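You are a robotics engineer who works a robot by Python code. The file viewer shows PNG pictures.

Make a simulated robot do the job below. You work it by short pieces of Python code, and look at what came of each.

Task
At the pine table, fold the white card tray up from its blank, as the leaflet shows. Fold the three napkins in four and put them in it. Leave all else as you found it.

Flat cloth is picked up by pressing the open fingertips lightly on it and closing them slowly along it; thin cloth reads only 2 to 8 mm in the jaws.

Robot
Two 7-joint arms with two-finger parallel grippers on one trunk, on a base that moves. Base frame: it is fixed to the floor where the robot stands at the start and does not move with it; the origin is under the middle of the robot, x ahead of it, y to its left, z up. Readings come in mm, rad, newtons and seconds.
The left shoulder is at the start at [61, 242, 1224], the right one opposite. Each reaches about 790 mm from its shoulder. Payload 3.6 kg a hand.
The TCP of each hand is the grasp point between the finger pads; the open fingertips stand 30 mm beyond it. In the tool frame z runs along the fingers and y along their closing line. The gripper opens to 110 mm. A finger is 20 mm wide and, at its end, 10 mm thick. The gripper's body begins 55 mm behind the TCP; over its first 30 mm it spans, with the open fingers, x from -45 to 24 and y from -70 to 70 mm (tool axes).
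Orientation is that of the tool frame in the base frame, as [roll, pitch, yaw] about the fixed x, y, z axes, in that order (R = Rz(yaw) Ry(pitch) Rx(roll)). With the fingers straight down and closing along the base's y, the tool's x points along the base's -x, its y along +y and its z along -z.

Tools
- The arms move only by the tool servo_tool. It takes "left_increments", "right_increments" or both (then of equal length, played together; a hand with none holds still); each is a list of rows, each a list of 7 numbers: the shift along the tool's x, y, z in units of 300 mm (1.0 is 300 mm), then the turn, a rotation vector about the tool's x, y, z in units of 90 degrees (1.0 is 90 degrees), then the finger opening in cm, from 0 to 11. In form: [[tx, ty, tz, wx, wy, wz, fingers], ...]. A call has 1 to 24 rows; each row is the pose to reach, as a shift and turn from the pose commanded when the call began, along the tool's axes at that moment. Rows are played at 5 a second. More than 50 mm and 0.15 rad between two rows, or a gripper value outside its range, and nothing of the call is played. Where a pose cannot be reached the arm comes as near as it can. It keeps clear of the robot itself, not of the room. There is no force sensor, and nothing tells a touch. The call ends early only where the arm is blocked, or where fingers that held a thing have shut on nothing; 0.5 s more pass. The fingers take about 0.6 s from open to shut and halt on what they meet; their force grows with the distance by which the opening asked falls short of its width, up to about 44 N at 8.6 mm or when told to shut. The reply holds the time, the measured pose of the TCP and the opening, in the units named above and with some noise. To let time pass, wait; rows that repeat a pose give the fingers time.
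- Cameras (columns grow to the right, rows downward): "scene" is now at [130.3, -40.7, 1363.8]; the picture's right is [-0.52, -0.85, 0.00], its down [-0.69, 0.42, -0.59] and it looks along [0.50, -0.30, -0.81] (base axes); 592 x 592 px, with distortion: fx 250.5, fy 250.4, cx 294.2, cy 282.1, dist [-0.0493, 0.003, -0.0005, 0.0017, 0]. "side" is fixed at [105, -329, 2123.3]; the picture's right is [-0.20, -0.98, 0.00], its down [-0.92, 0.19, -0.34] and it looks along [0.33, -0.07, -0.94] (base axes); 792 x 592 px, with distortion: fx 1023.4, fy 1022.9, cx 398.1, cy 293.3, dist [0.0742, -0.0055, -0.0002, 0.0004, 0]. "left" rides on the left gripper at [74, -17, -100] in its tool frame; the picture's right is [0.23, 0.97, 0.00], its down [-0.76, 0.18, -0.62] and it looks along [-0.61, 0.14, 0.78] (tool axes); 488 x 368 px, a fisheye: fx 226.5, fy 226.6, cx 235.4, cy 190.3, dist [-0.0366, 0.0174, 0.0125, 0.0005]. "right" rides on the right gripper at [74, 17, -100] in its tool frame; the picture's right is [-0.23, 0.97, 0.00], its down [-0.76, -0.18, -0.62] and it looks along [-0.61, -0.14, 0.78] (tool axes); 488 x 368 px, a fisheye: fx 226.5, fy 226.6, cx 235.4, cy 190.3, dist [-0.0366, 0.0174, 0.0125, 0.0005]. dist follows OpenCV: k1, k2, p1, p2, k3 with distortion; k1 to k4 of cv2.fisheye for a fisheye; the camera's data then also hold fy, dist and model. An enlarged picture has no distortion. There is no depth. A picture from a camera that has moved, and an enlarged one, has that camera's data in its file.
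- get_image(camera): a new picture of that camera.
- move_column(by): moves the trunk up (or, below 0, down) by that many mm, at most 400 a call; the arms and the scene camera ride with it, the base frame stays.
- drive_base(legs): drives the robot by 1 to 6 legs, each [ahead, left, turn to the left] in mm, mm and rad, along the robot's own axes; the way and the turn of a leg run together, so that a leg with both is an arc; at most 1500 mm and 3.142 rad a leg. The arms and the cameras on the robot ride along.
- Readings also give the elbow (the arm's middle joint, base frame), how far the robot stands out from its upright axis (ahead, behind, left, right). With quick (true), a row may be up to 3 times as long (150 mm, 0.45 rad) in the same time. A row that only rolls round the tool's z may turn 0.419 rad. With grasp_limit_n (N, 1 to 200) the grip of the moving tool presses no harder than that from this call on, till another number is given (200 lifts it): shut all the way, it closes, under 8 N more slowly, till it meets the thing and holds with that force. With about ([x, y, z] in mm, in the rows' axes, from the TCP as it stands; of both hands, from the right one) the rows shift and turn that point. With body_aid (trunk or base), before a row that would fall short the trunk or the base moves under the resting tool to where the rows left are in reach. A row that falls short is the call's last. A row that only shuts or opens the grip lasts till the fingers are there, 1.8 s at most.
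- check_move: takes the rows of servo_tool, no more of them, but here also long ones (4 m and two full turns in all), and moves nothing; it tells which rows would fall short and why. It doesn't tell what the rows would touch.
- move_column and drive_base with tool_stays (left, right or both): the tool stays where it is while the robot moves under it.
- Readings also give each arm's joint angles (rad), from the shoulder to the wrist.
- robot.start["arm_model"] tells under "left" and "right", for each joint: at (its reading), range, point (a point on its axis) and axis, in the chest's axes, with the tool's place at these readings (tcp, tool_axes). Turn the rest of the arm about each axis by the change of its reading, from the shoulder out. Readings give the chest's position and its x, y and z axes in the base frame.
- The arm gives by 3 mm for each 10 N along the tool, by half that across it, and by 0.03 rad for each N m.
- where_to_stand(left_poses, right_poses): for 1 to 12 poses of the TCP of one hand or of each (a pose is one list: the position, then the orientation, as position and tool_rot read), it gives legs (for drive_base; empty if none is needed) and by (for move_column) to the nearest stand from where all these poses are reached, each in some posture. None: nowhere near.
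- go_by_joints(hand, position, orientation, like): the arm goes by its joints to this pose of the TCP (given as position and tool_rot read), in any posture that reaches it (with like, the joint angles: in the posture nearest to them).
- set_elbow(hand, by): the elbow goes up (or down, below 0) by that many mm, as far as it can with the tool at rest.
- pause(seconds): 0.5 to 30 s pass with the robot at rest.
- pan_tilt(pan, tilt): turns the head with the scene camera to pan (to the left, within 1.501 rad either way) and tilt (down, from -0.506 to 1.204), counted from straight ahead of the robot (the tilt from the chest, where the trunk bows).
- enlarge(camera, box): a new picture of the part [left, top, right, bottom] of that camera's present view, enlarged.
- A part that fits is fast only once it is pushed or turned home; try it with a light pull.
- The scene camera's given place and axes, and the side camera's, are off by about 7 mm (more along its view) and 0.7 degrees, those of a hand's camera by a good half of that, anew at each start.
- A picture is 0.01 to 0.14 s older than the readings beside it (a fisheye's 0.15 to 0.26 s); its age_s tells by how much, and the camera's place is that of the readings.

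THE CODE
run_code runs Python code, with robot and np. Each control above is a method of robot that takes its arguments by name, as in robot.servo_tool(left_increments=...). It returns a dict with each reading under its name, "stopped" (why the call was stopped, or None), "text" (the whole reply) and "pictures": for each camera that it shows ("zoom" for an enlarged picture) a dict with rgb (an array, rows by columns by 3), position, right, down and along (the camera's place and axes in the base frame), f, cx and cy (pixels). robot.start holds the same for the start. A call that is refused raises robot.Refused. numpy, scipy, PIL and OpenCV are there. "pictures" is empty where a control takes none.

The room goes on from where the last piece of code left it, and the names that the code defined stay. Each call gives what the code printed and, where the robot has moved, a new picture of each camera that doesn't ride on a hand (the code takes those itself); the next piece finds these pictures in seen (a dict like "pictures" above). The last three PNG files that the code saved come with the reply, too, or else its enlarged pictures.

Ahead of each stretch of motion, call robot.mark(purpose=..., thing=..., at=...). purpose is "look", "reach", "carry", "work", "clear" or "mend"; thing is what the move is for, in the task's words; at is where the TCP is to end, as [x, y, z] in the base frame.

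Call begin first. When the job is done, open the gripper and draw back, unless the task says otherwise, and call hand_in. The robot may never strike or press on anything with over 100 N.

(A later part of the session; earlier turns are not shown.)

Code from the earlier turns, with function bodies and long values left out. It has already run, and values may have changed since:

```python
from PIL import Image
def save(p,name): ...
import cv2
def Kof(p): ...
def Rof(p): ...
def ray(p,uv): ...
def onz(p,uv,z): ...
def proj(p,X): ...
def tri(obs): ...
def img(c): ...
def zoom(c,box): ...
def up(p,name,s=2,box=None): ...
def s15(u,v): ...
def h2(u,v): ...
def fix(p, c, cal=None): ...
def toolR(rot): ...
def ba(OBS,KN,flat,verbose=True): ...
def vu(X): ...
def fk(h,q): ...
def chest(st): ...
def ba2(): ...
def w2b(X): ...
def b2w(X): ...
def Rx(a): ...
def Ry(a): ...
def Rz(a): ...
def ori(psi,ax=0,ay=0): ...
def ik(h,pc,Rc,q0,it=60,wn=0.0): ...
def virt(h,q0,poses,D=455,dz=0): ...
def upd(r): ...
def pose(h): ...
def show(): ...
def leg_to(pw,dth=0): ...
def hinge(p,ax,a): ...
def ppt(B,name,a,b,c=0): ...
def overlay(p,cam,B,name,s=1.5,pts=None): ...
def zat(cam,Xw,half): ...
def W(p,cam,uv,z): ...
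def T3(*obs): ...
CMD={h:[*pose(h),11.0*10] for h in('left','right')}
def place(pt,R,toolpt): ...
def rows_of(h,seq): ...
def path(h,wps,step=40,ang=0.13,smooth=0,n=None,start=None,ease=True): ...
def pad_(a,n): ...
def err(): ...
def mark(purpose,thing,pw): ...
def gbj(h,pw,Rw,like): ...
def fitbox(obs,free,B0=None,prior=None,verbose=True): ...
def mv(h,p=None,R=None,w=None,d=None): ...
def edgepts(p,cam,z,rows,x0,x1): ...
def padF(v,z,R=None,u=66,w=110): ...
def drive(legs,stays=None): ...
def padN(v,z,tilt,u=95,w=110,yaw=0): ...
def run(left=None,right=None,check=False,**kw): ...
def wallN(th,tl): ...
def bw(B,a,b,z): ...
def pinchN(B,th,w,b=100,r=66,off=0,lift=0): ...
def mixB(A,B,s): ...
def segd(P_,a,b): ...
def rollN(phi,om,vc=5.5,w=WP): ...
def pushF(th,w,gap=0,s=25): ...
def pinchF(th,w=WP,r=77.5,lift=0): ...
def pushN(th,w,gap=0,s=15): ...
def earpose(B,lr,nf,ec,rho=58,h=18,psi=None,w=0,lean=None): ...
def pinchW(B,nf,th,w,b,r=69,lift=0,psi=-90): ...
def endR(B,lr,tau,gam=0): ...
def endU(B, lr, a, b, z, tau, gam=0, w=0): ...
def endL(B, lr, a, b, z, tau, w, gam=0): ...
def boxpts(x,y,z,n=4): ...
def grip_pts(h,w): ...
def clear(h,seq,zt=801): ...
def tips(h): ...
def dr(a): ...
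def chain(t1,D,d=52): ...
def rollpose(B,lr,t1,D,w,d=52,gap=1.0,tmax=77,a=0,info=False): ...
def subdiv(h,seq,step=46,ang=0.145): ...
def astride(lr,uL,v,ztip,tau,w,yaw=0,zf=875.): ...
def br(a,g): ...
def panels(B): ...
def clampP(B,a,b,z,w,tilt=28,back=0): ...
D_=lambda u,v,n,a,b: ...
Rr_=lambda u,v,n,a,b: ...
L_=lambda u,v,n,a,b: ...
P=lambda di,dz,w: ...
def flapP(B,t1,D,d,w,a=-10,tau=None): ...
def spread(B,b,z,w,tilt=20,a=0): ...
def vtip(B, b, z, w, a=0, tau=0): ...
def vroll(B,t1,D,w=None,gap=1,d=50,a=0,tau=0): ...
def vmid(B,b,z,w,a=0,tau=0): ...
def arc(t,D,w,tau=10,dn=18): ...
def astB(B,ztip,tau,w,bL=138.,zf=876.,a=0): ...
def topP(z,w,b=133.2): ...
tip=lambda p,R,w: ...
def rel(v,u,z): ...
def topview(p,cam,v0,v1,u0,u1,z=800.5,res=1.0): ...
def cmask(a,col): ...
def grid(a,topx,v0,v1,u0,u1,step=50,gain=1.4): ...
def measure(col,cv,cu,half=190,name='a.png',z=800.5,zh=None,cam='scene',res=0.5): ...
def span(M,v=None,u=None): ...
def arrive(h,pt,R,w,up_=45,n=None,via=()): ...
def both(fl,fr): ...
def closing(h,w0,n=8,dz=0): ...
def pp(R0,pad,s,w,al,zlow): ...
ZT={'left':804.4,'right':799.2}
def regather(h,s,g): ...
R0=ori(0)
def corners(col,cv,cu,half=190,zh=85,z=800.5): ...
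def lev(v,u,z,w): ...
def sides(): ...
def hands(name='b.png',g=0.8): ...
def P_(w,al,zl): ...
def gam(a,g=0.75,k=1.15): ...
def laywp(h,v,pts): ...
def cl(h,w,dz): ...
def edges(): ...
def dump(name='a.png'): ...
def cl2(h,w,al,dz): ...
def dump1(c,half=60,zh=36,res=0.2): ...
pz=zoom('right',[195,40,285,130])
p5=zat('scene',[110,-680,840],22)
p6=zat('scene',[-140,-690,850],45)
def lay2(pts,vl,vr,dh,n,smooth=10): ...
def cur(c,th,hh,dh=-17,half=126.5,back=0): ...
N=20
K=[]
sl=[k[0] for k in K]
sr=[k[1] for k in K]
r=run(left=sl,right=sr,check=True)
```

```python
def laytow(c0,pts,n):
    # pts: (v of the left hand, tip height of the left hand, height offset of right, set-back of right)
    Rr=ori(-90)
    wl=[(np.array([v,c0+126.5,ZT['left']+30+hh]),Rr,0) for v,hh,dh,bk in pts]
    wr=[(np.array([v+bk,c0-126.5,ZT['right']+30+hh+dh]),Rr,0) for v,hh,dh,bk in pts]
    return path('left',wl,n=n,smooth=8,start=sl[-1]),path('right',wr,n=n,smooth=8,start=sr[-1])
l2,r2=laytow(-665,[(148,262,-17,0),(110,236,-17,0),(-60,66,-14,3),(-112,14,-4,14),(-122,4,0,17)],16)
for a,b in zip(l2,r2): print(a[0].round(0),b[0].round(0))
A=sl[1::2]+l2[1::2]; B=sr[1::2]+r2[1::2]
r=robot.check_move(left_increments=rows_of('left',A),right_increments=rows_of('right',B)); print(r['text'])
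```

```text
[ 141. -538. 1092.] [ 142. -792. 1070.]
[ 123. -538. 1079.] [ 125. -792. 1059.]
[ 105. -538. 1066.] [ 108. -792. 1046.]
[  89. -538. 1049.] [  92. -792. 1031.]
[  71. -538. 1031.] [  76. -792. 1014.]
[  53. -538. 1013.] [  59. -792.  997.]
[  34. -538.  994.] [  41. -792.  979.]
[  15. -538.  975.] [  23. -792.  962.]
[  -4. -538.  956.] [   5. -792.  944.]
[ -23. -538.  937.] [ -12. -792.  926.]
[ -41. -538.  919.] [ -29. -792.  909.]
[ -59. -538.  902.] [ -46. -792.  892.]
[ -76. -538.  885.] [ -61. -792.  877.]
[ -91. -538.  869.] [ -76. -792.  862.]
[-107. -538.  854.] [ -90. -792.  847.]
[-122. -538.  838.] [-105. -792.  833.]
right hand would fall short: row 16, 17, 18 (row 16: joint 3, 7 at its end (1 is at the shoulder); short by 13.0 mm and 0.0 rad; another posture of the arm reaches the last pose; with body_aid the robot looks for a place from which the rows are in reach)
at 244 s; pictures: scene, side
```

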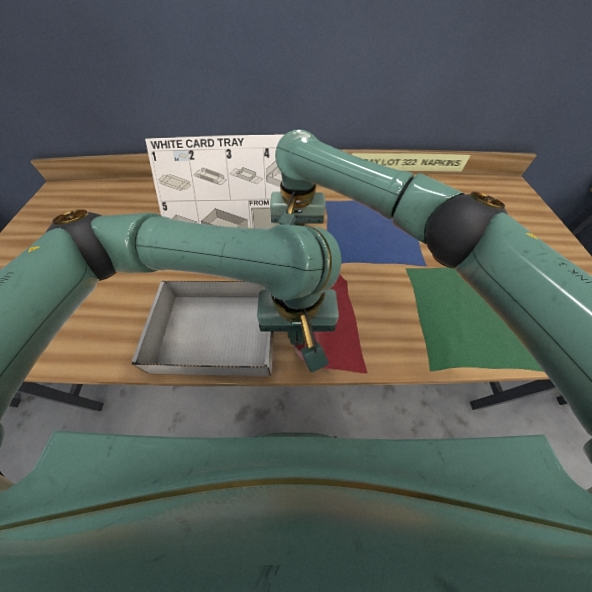

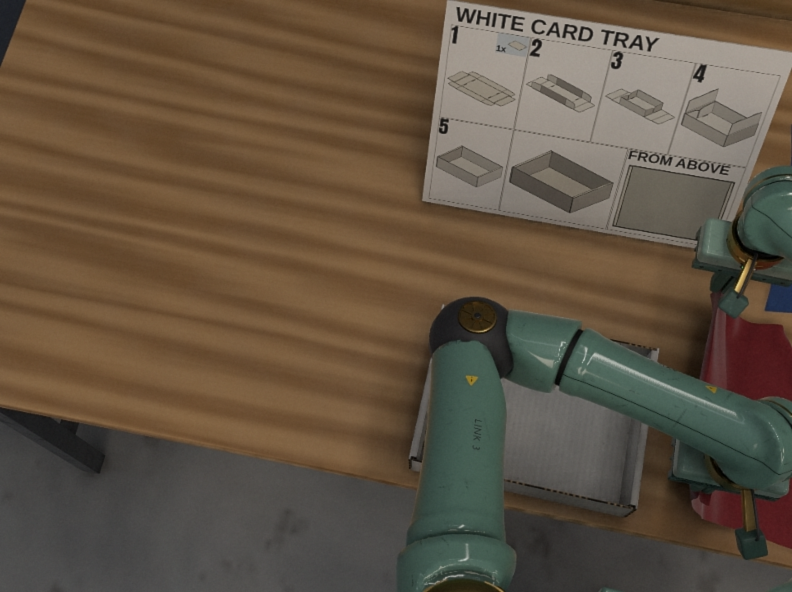

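```python
for ps_ in(-85,-80,-75,-70):
    sr_=[(p,ori(max(ps_,-90*np.clip((t-0.12*np.sin(2*np.pi*t)/(2*np.pi)-0.2)/0.8,0,1)*ps_/-90)),w) for (p,R,w),t in zip(sr,np.arange(1,21)/20)]
    r2_=[(p,ori(ps_),w) for p,R,w in r2]
    B=sr_[1::2]+r2_[1::2]+[(r2_[-1][0]+[-25,0,-5],ori(ps_),45)]; A_=A+[(A[-1][0]+[-15,0,-5],A[-1][1],30)]
    r=robot.check_move(left_increments=rows_of('left',A_),right_increments=rows_of('right',B)); print(ps_,r['text'])
```

```text
-85 right hand would fall short: row 17, 18, 19 (row 17: joint 3, 7 at its end (1 is at the shoulder); short by 32.0 mm and 0.0 rad; another posture of the arm reaches the last pose; with body_aid the robot looks for a place from which the rows are in reach)
-80 right hand would fall short: row 17, 18, 19 (row 17: joint 7 at its end (1 is at the shoulder); short by 16.0 mm and 0.0 rad; another posture of the arm reaches the last pose; with body_aid the robot looks for a place from which the rows are in reach)
-75 every row is in reach
-70 every row is in reach
at 244 s; pictures: scene, side
```

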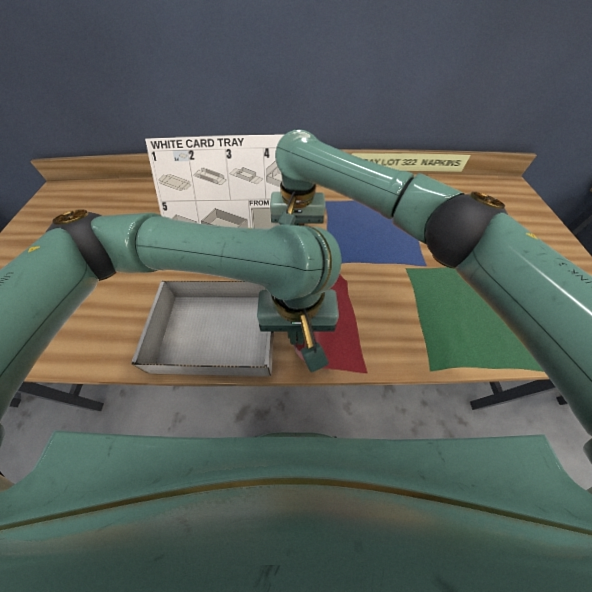

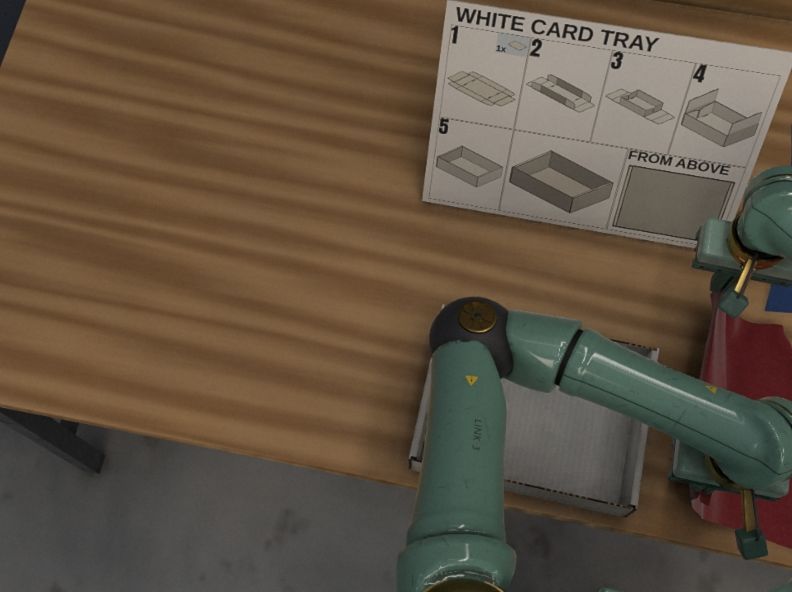

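```python
ps_=-73
sr_=[(p,ori(ps_*np.clip((t-0.12*np.sin(2*np.pi*t)/(2*np.pi)-0.2)/0.8,0,1)),w) for (p,R,w),t in zip(sr,np.arange(1,21)/20)]
mark('mend','red napkin: lift it and turn it so the bent corner will lie on top',[148,-665,1100])
run(left=sl,right=sr_)
p=zat('scene',[148,-665,950],95); Image.fromarray(gam(p['rgb'])).save('a.png'); hands()
```

```text
left [ 147.6 -538.  1109.6] err [0.1 0.5 0.2] [-0.11  0.02  0.26] w 1.7 q [ 1.63 -0.11 -1.02  0.76  2.05 -2.43  0.14]
right [ 147.6 -791.3 1086.8] err [ 0.1  0.2 -0.4] [ 0.08  0.12 -0.  ] w 2.0 q [ 1.78  0.58 -1.55  1.21  2.31 -2.05  2.58]
at 249 s; pictures: scene, side, a.png, b.png
```

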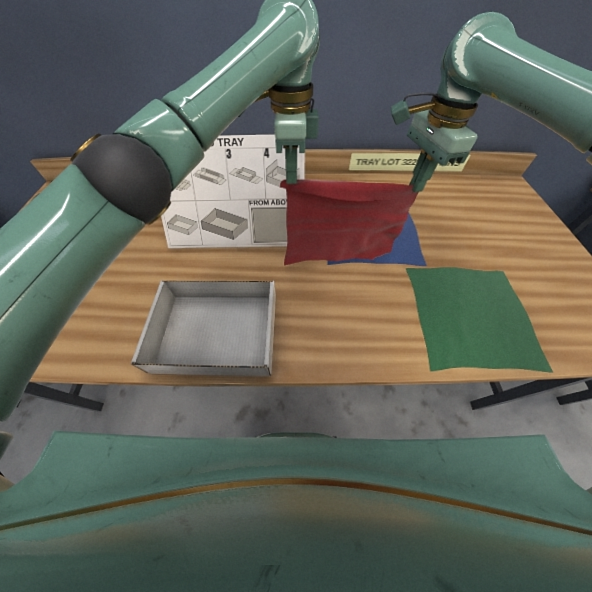

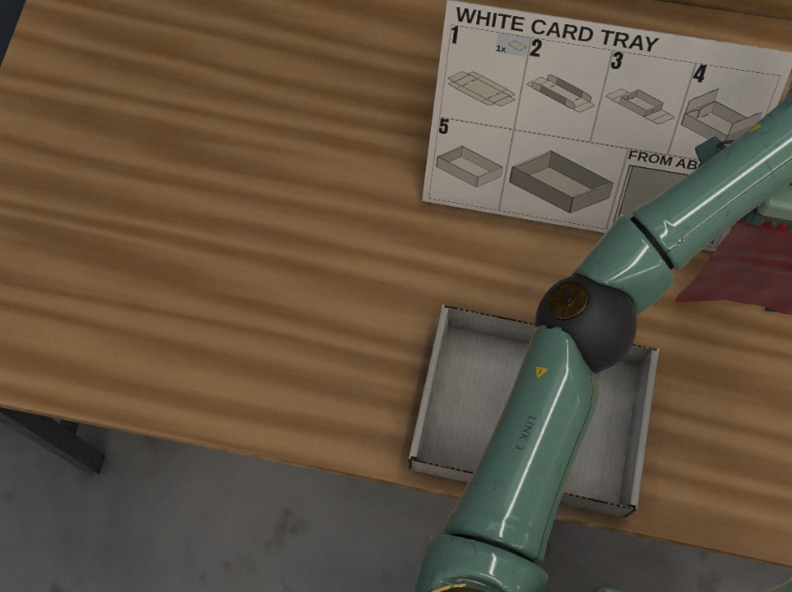

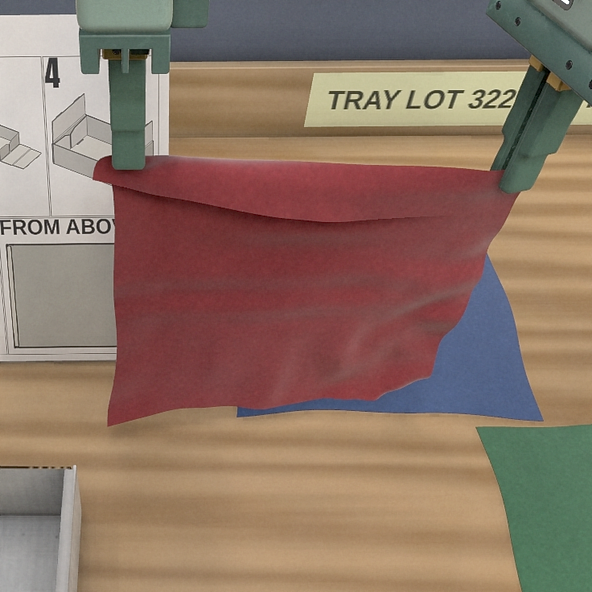

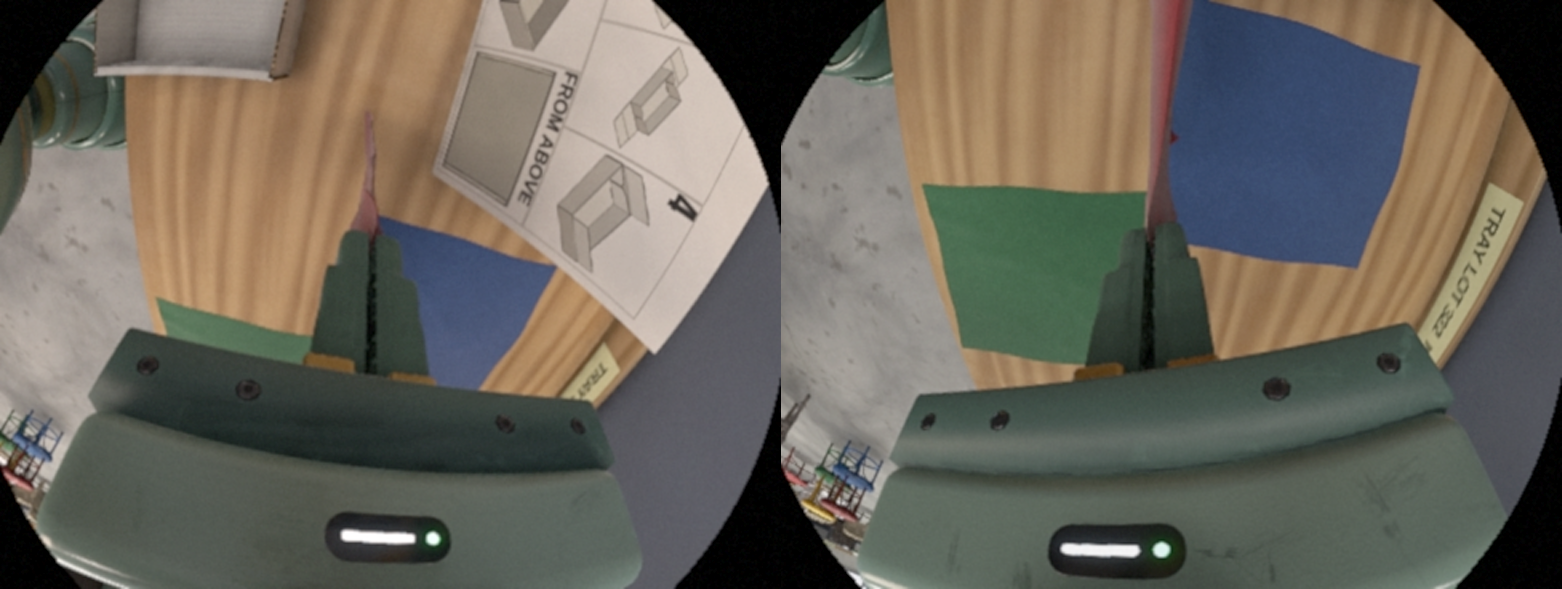

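```python
mark('mend','red napkin: lay it out flat again',[-100,-665,831])
RL=ori(-90); RR=ori(-73)
pts=[(148,262,-17,0),(110,236,-17,0),(-75,66,-10,8),(-112,42,-2,16),(-110,24,0,17),(-102,5,0,17)]
wl=[(np.array([v,-538.5,ZT['left']+30+hh]),RL,0) for v,hh,dh,bk in pts]
wr=[(np.array([v+bk,-791.5,ZT['right']+30+hh+dh]),RR,0) for v,hh,dh,bk in pts]
l2=path('left',wl,n=17,smooth=6); r2=path('right',wr,n=17,smooth=6)
l2+=[(np.array([-102,-538.5,ZT['left']+30-1]),RL,0)]; r2+=[(np.array([-85,-791.5,ZT['right']+30-1]),RR,0)]
run(left=l2,right=r2)
M=measure('red',-10,-665,half=190,name='a.png'); hands()
```

```text
left [-102.3 -539.1  835.3] err [-0.3 -0.6  1.9] [ 0.   -0.09  0.04] w 1.7 q [ 0.86  0.24 -1.36  1.83  1.53 -2.15  0.61]
right [ -85.3 -790.8  828.7] err [-0.3  0.7  0.5] [ 0.01 -0.03 -0.  ] w 2.0 q [ 1.2   0.99 -1.73  2.08  1.46 -1.46  2.9 ]
red area 42904 centre [   1.  -684.4] {'NL': [-118.0, -565.0], 'NR': [-83.0, -784.5], 'FL': [115.5, -558.0], 'FR': [110.5, -785.5]}
at 254 s; pictures: scene, side, a.png, b.png
```

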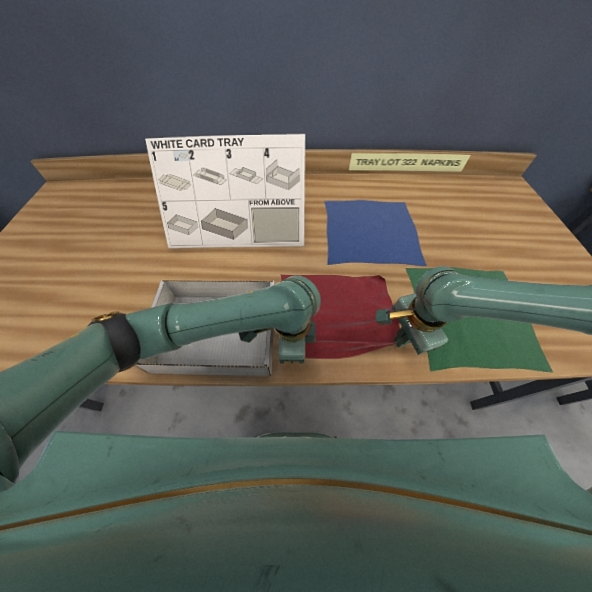

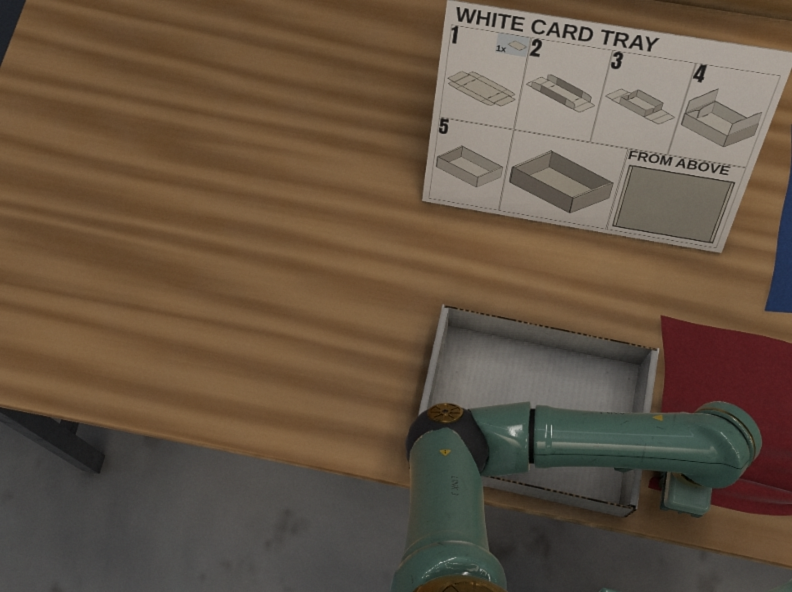

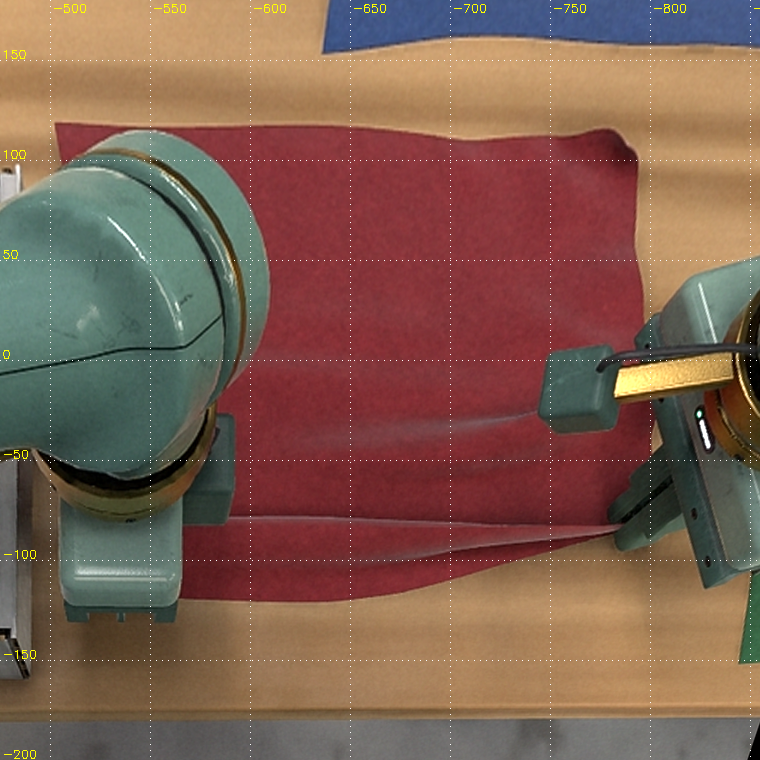

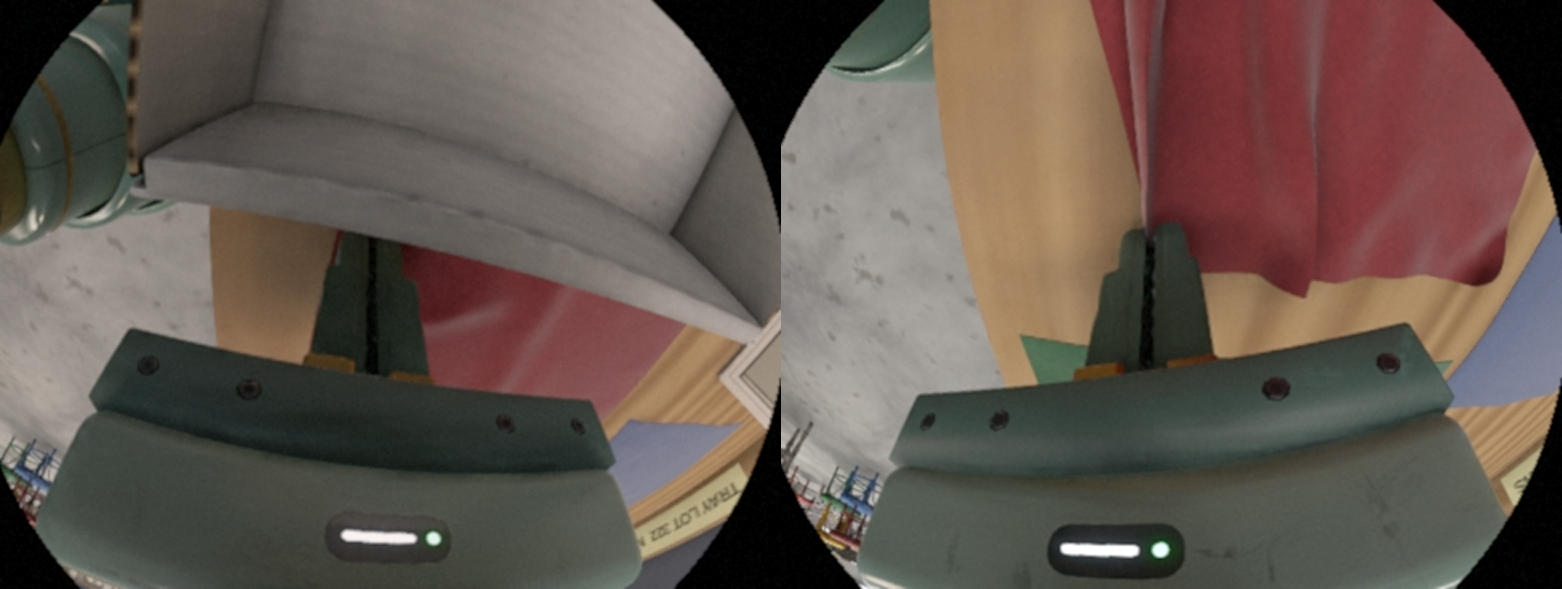

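```python
p=zat('scene',[-85,-785,805],20); Image.fromarray(gam(p['rgb'])).save('a.png')
pz=zoom('right',[170,90,290,210]); Image.fromarray(cv2.resize(gam(pz['rgb'],0.65),None,fx=1.4,fy=1.4)).save('b.png')
p=zat('side',[-110,-560,805],50); Image.fromarray(gam(p['rgb'])).save('c.png')
```

```text
at 254 s; pictures: a.png, b.png, c.png
```

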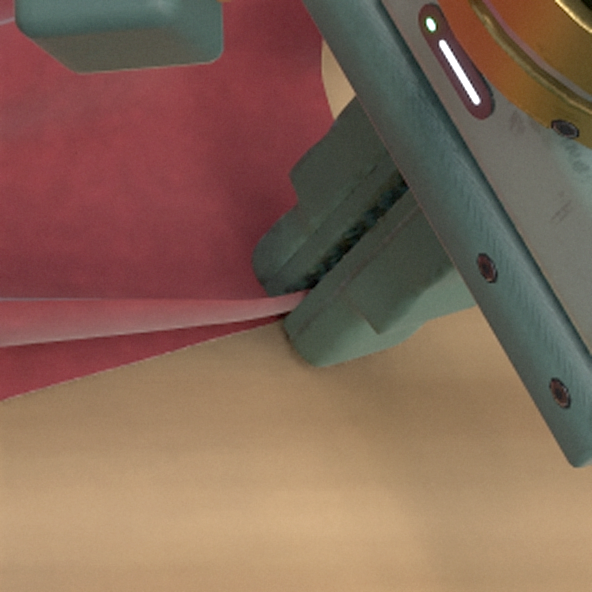

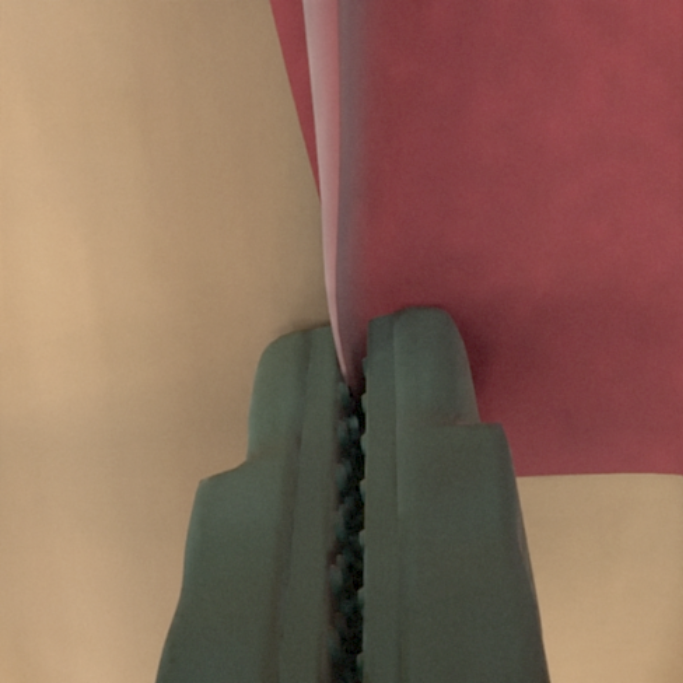

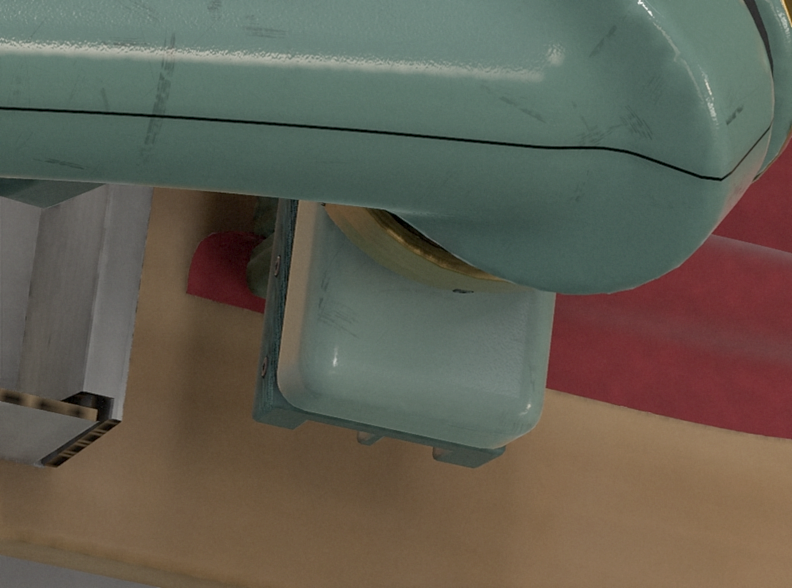

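```python
mark('mend','red napkin: draw the slack out and land the edge',[-120,-665,830])
zl=835.2; zr=828.5
l2=[(np.array([v,-538.5,zl+h]),RL,0) for v,h in[(-106,3),(-118,4),(-130,4),(-135,4),(-133,2.5),(-130,0.5),(-129,-1.5)]]
r2=[(np.array([v,-791.5,zr+h]),RR,0) for v,h in[(-88,8),(-101,13),(-115,13),(-124,11),(-120,7),(-114,3),(-110,-1.5)]]
run(left=l2,right=r2)
p=zat('scene',[-110,-785,805],20); Image.fromarray(gam(p['rgb'])).save('c.png')
M=measure('red',-10,-665,half=190,name='a.png'); hands()
```

```text
left [-129.4 -538.8  835.3] err [-0.4 -0.3  1.6] [-0.    0.03  0.04] w 1.7 q [ 0.85  0.25 -1.41  1.91  1.54 -2.17  0.7 ]
right [-110.5 -790.   828.6] err [-0.5  1.5  1.6] [ 0.14 -0.05  0.17] w 2.0 q [ 1.18  1.02 -1.74  2.15  1.41 -1.47  2.96]
red area 44989 centre [ -11.  -678.5] {'NL': [-143.0, -566.0], 'NR': [-109.5, -781.0], 'FL': [91.5, -499.0], 'FR': [91.0, -788.5]}
at 256 s; pictures: scene, side, c.png, a.png, b.png
```

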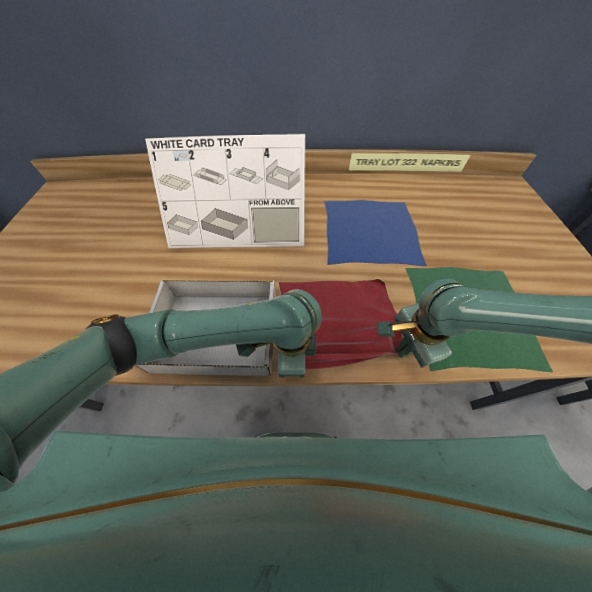

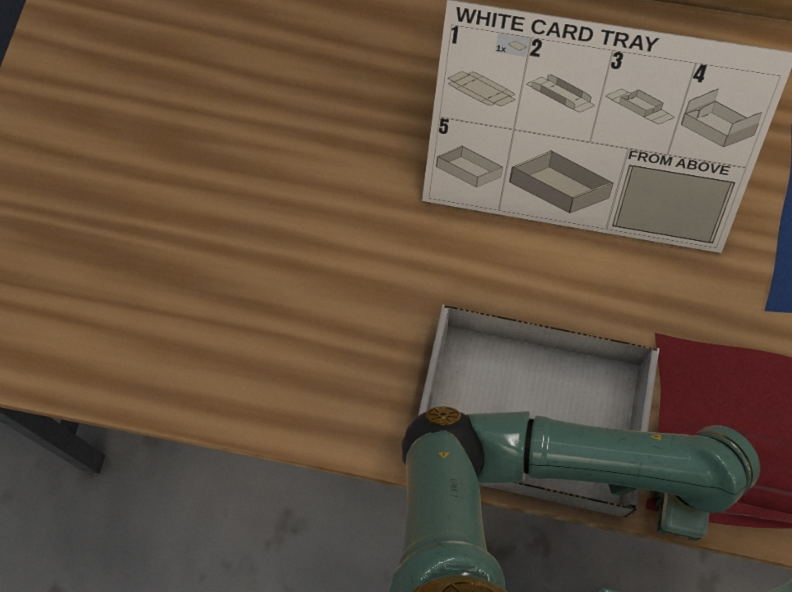

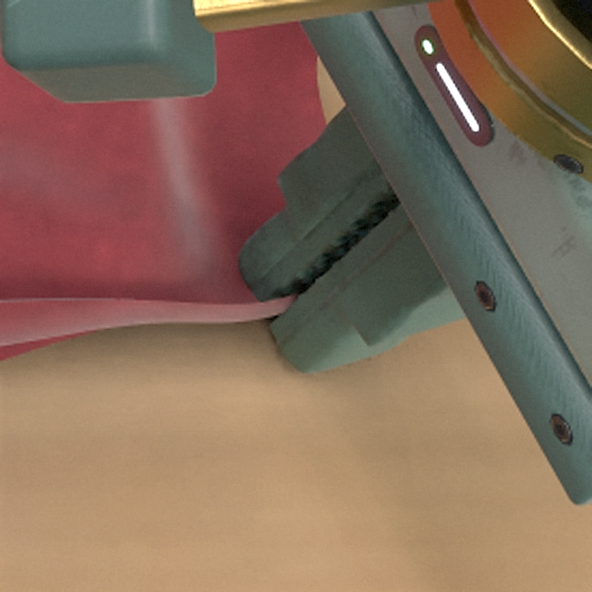

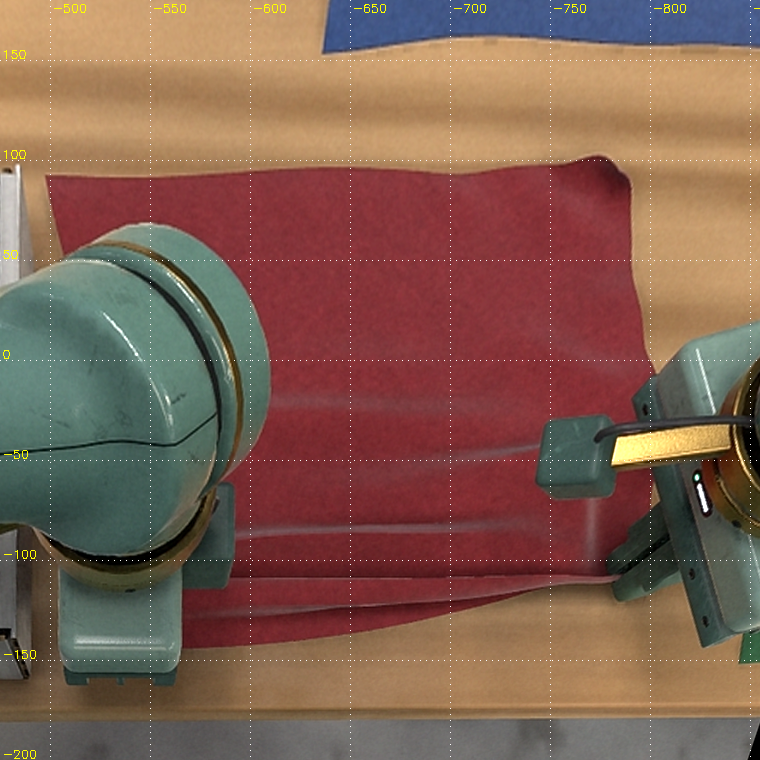

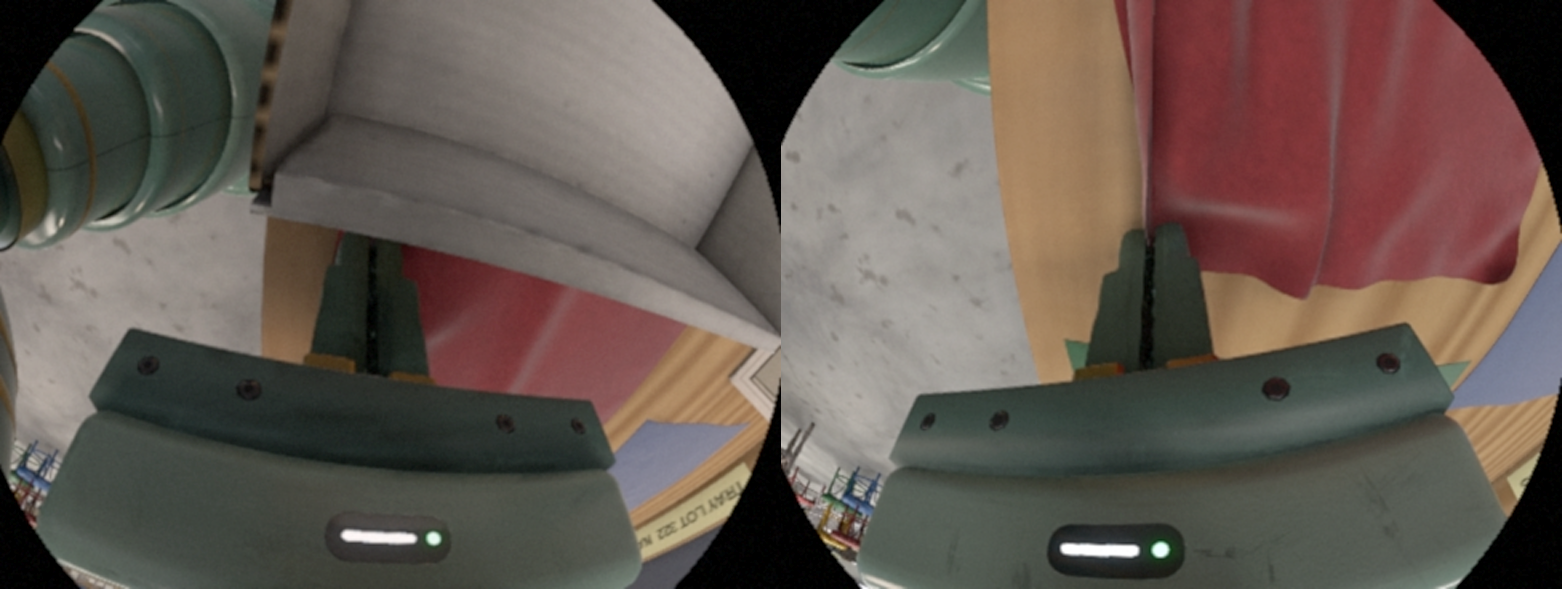

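```python
mark('mend','red napkin: spread the pinched ridges flat',[-140,-665,830])
PL=(-128,-538.5); PR=(CMD['right'][0]+RR@[0,1,0])[:2]
l2=[pp(RL,PL,+1,w,0,805.2-2.2) for w in(7,13,19,25,30)]
r2=[pp(RR,PR,+1,w,al,798.5+dz) for w,al,dz in[(8,0,3),(16,0,5),(26,-1,5),(36,-2,4),(44,-2,3)]]
run(left=l2,right=r2,grasp_limit_n=6)
p=zat('scene',[-120,-775,805],24); Image.fromarray(gam(p['rgb'])).save('c.png')
M=measure('red',-10,-665,half=190,name='a.png'); hands()
```

```text
left [-142.5 -538.4  834.8] err [0.5 0.1 1.8] [-0.06 -0.38  0.04] w 30.4 q [ 0.84  0.26 -1.43  1.95  1.52 -2.17  0.75]
right [-129.3 -796.6  833. ] err [-0.2  0.8  0.5] [-0.05 -0.22  0.17] w 44.2 q [ 1.18  1.06 -1.75  2.21  1.43 -1.5   2.98]
red area 48268 centre [  -8.  -673.9] {'NL': [-149.0, -565.5], 'NR': [-122.5, -797.5], 'FL': [93.0, -498.5], 'FR': [91.0, -788.5]}
at 257 s; pictures: scene, side, c.png, a.png, b.png
```

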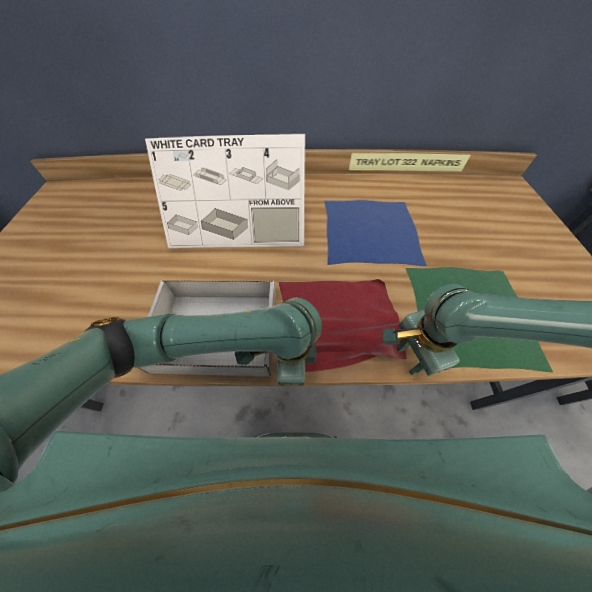

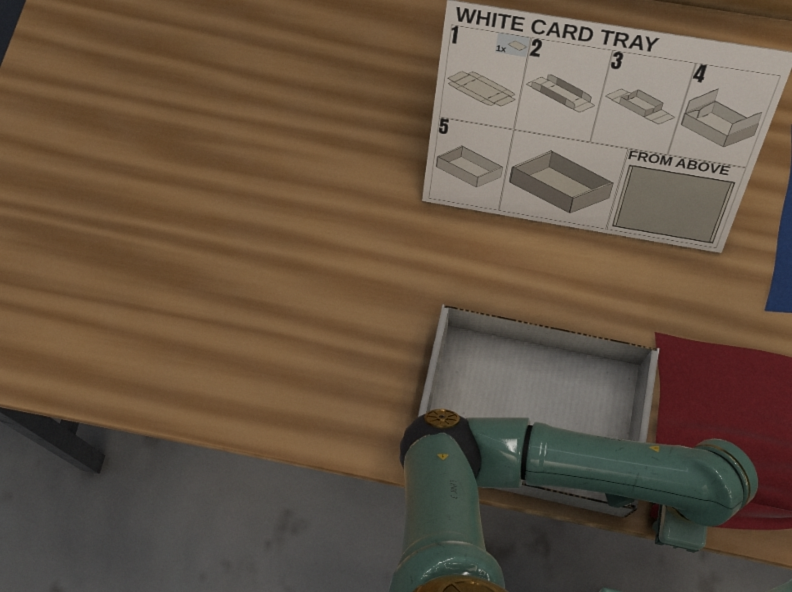

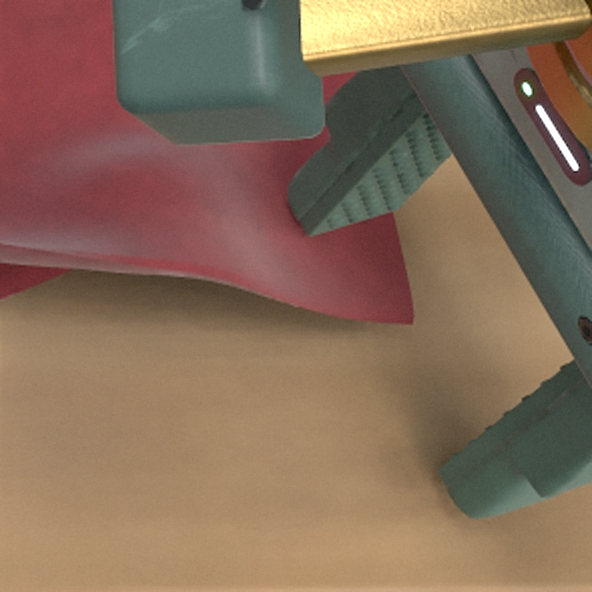

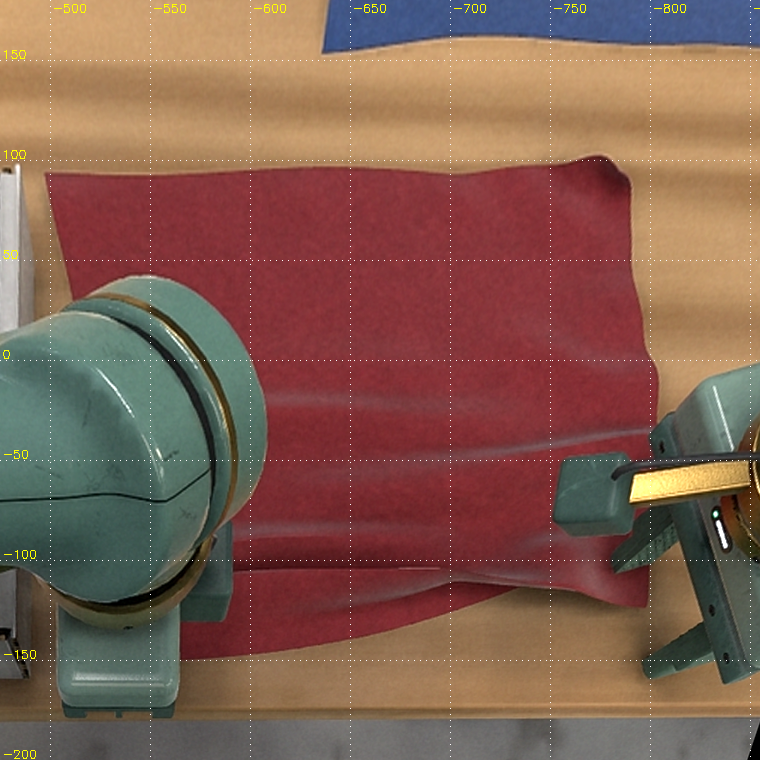

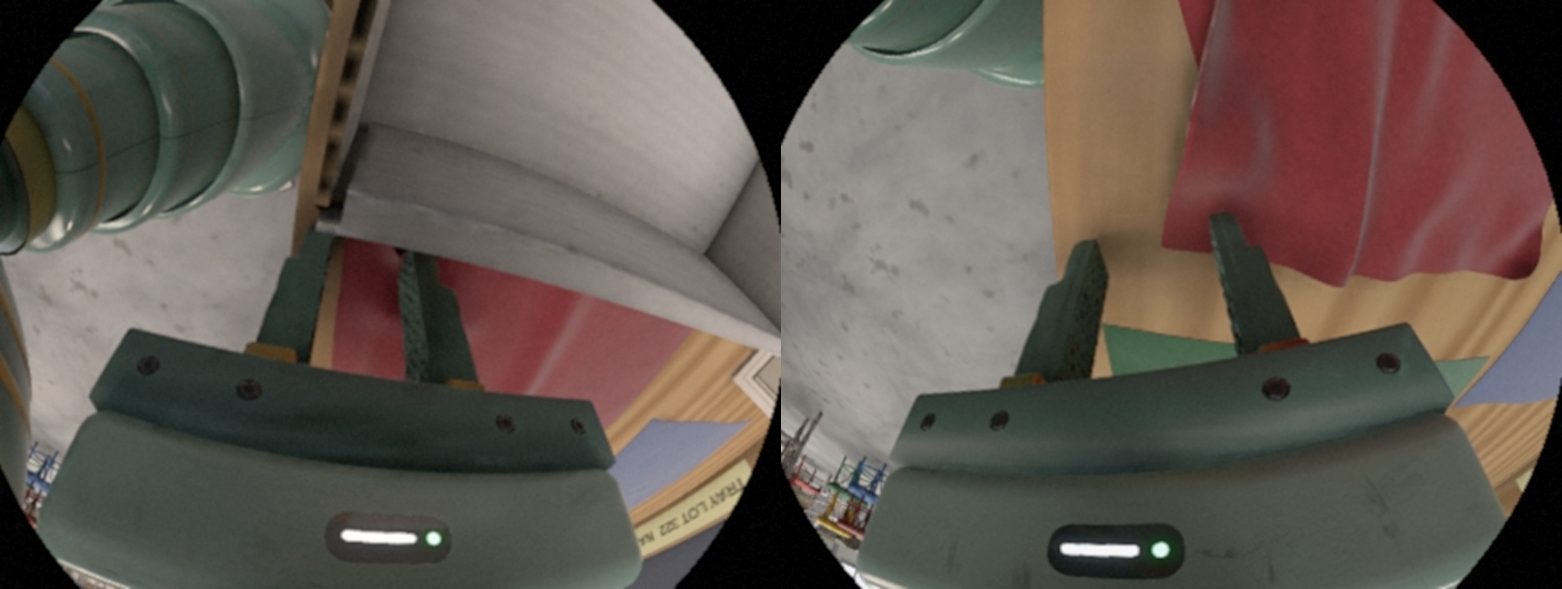

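```python
pa=zat('scene',[80,-770,805],22); pb=zat('scene',[-100,-740,805],30)
r=robot.pause(seconds=15)
pc=zat('scene',[80,-770,805],22); pd=zat('scene',[-100,-740,805],30)
Image.fromarray(gam(np.vstack([np.hstack([pa['rgb'],pc['rgb']]),np.hstack([pb['rgb'],pd['rgb']])]))).resize((900,900)).save('a.png')
```

```text
at 272 s; pictures: scene, side, a.png
```

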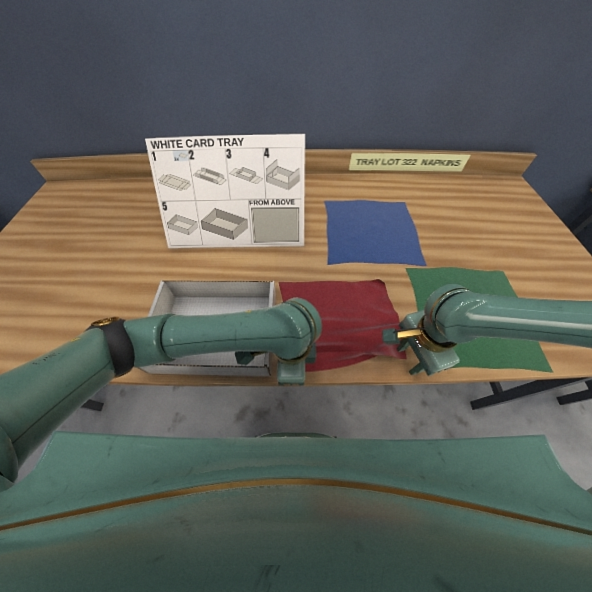

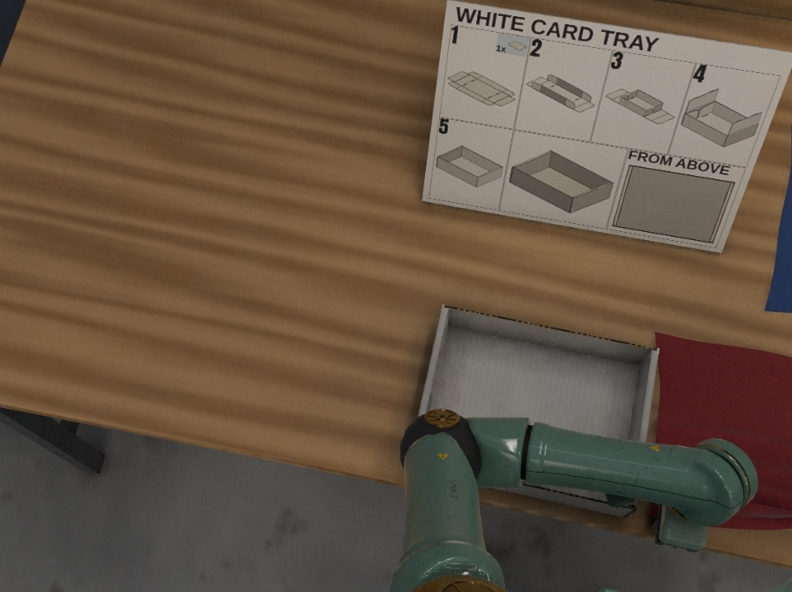

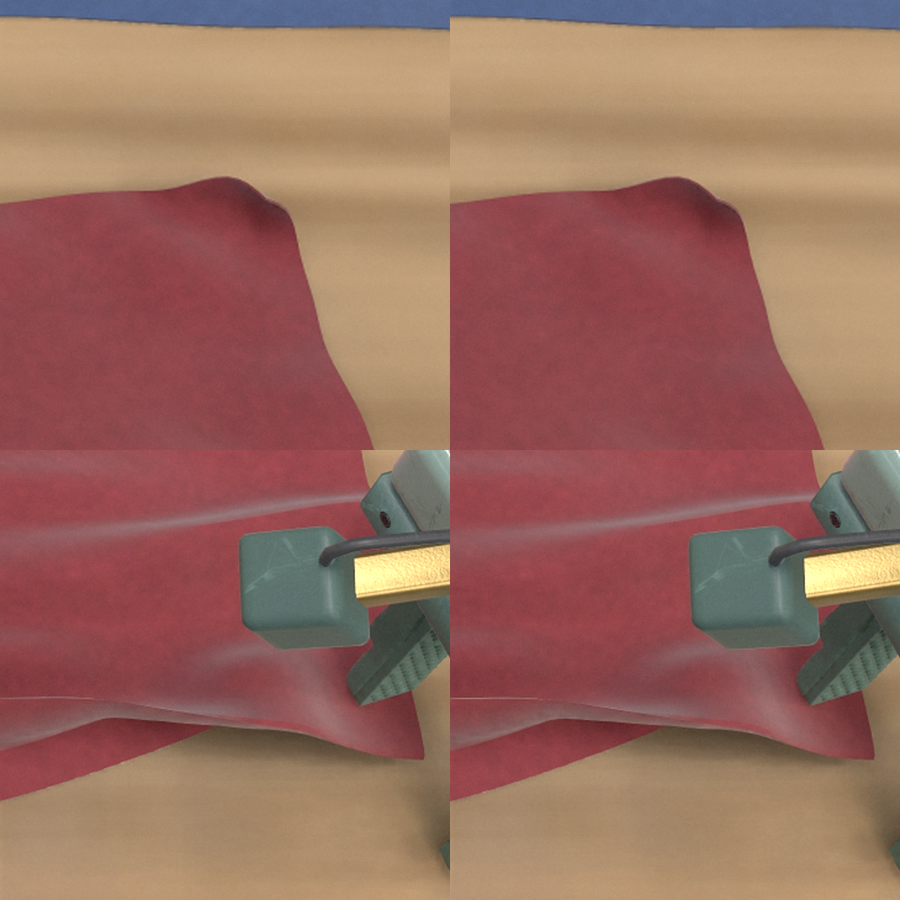

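```python
mark('mend','red napkin: set both hands on it to smooth it out',[-30,-730,830])
fl=lambda n:arrive('left',[-125,-701,804.4+1.0],R0,0,up_=26,n=n,via=[(CMD['left'][0]+[0,-8,32],RL,20)])
fr=lambda n:arrive('right',[58,-758,798.8+1.0],R0,0,up_=30,n=n,via=[(CMD['right'][0]+[5,0,30],ori(-68),40)])
l2,r2=both(fl,fr); print(len(l2))
run(left=l2,right=r2,grasp_limit_n=20)
p=zat('scene',[-120,-735,805],30); Image.fromarray(gam(p['rgb'])).save('c.png')
M=measure('red',-10,-665,half=190,name='a.png'); hands()
```

```text
16
left [-125.2 -701.5  836.7] err [-0.2 -0.5  1.3] [-0.02  0.11 -0.12] w 0.0 q [ 0.91 -0.27 -1.45  1.32  1.45 -2.04  2.18]
right [  57.7 -757.8  829.6] err [-0.3  0.2 -0.2] [-0.21  0.11  0.16] w 0.7 q [ 1.26  0.65 -1.58  1.49  1.69 -1.52  1.33]
red area 15992 centre [  61.6 -621.7] {'NL': [21.0, -514.0], 'NR': [49.0, -763.0], 'FL': [92.0, -498.0], 'FR': [98.0, -757.5]}
at 276 s; pictures: scene, side, c.png, a.png, b.png
```

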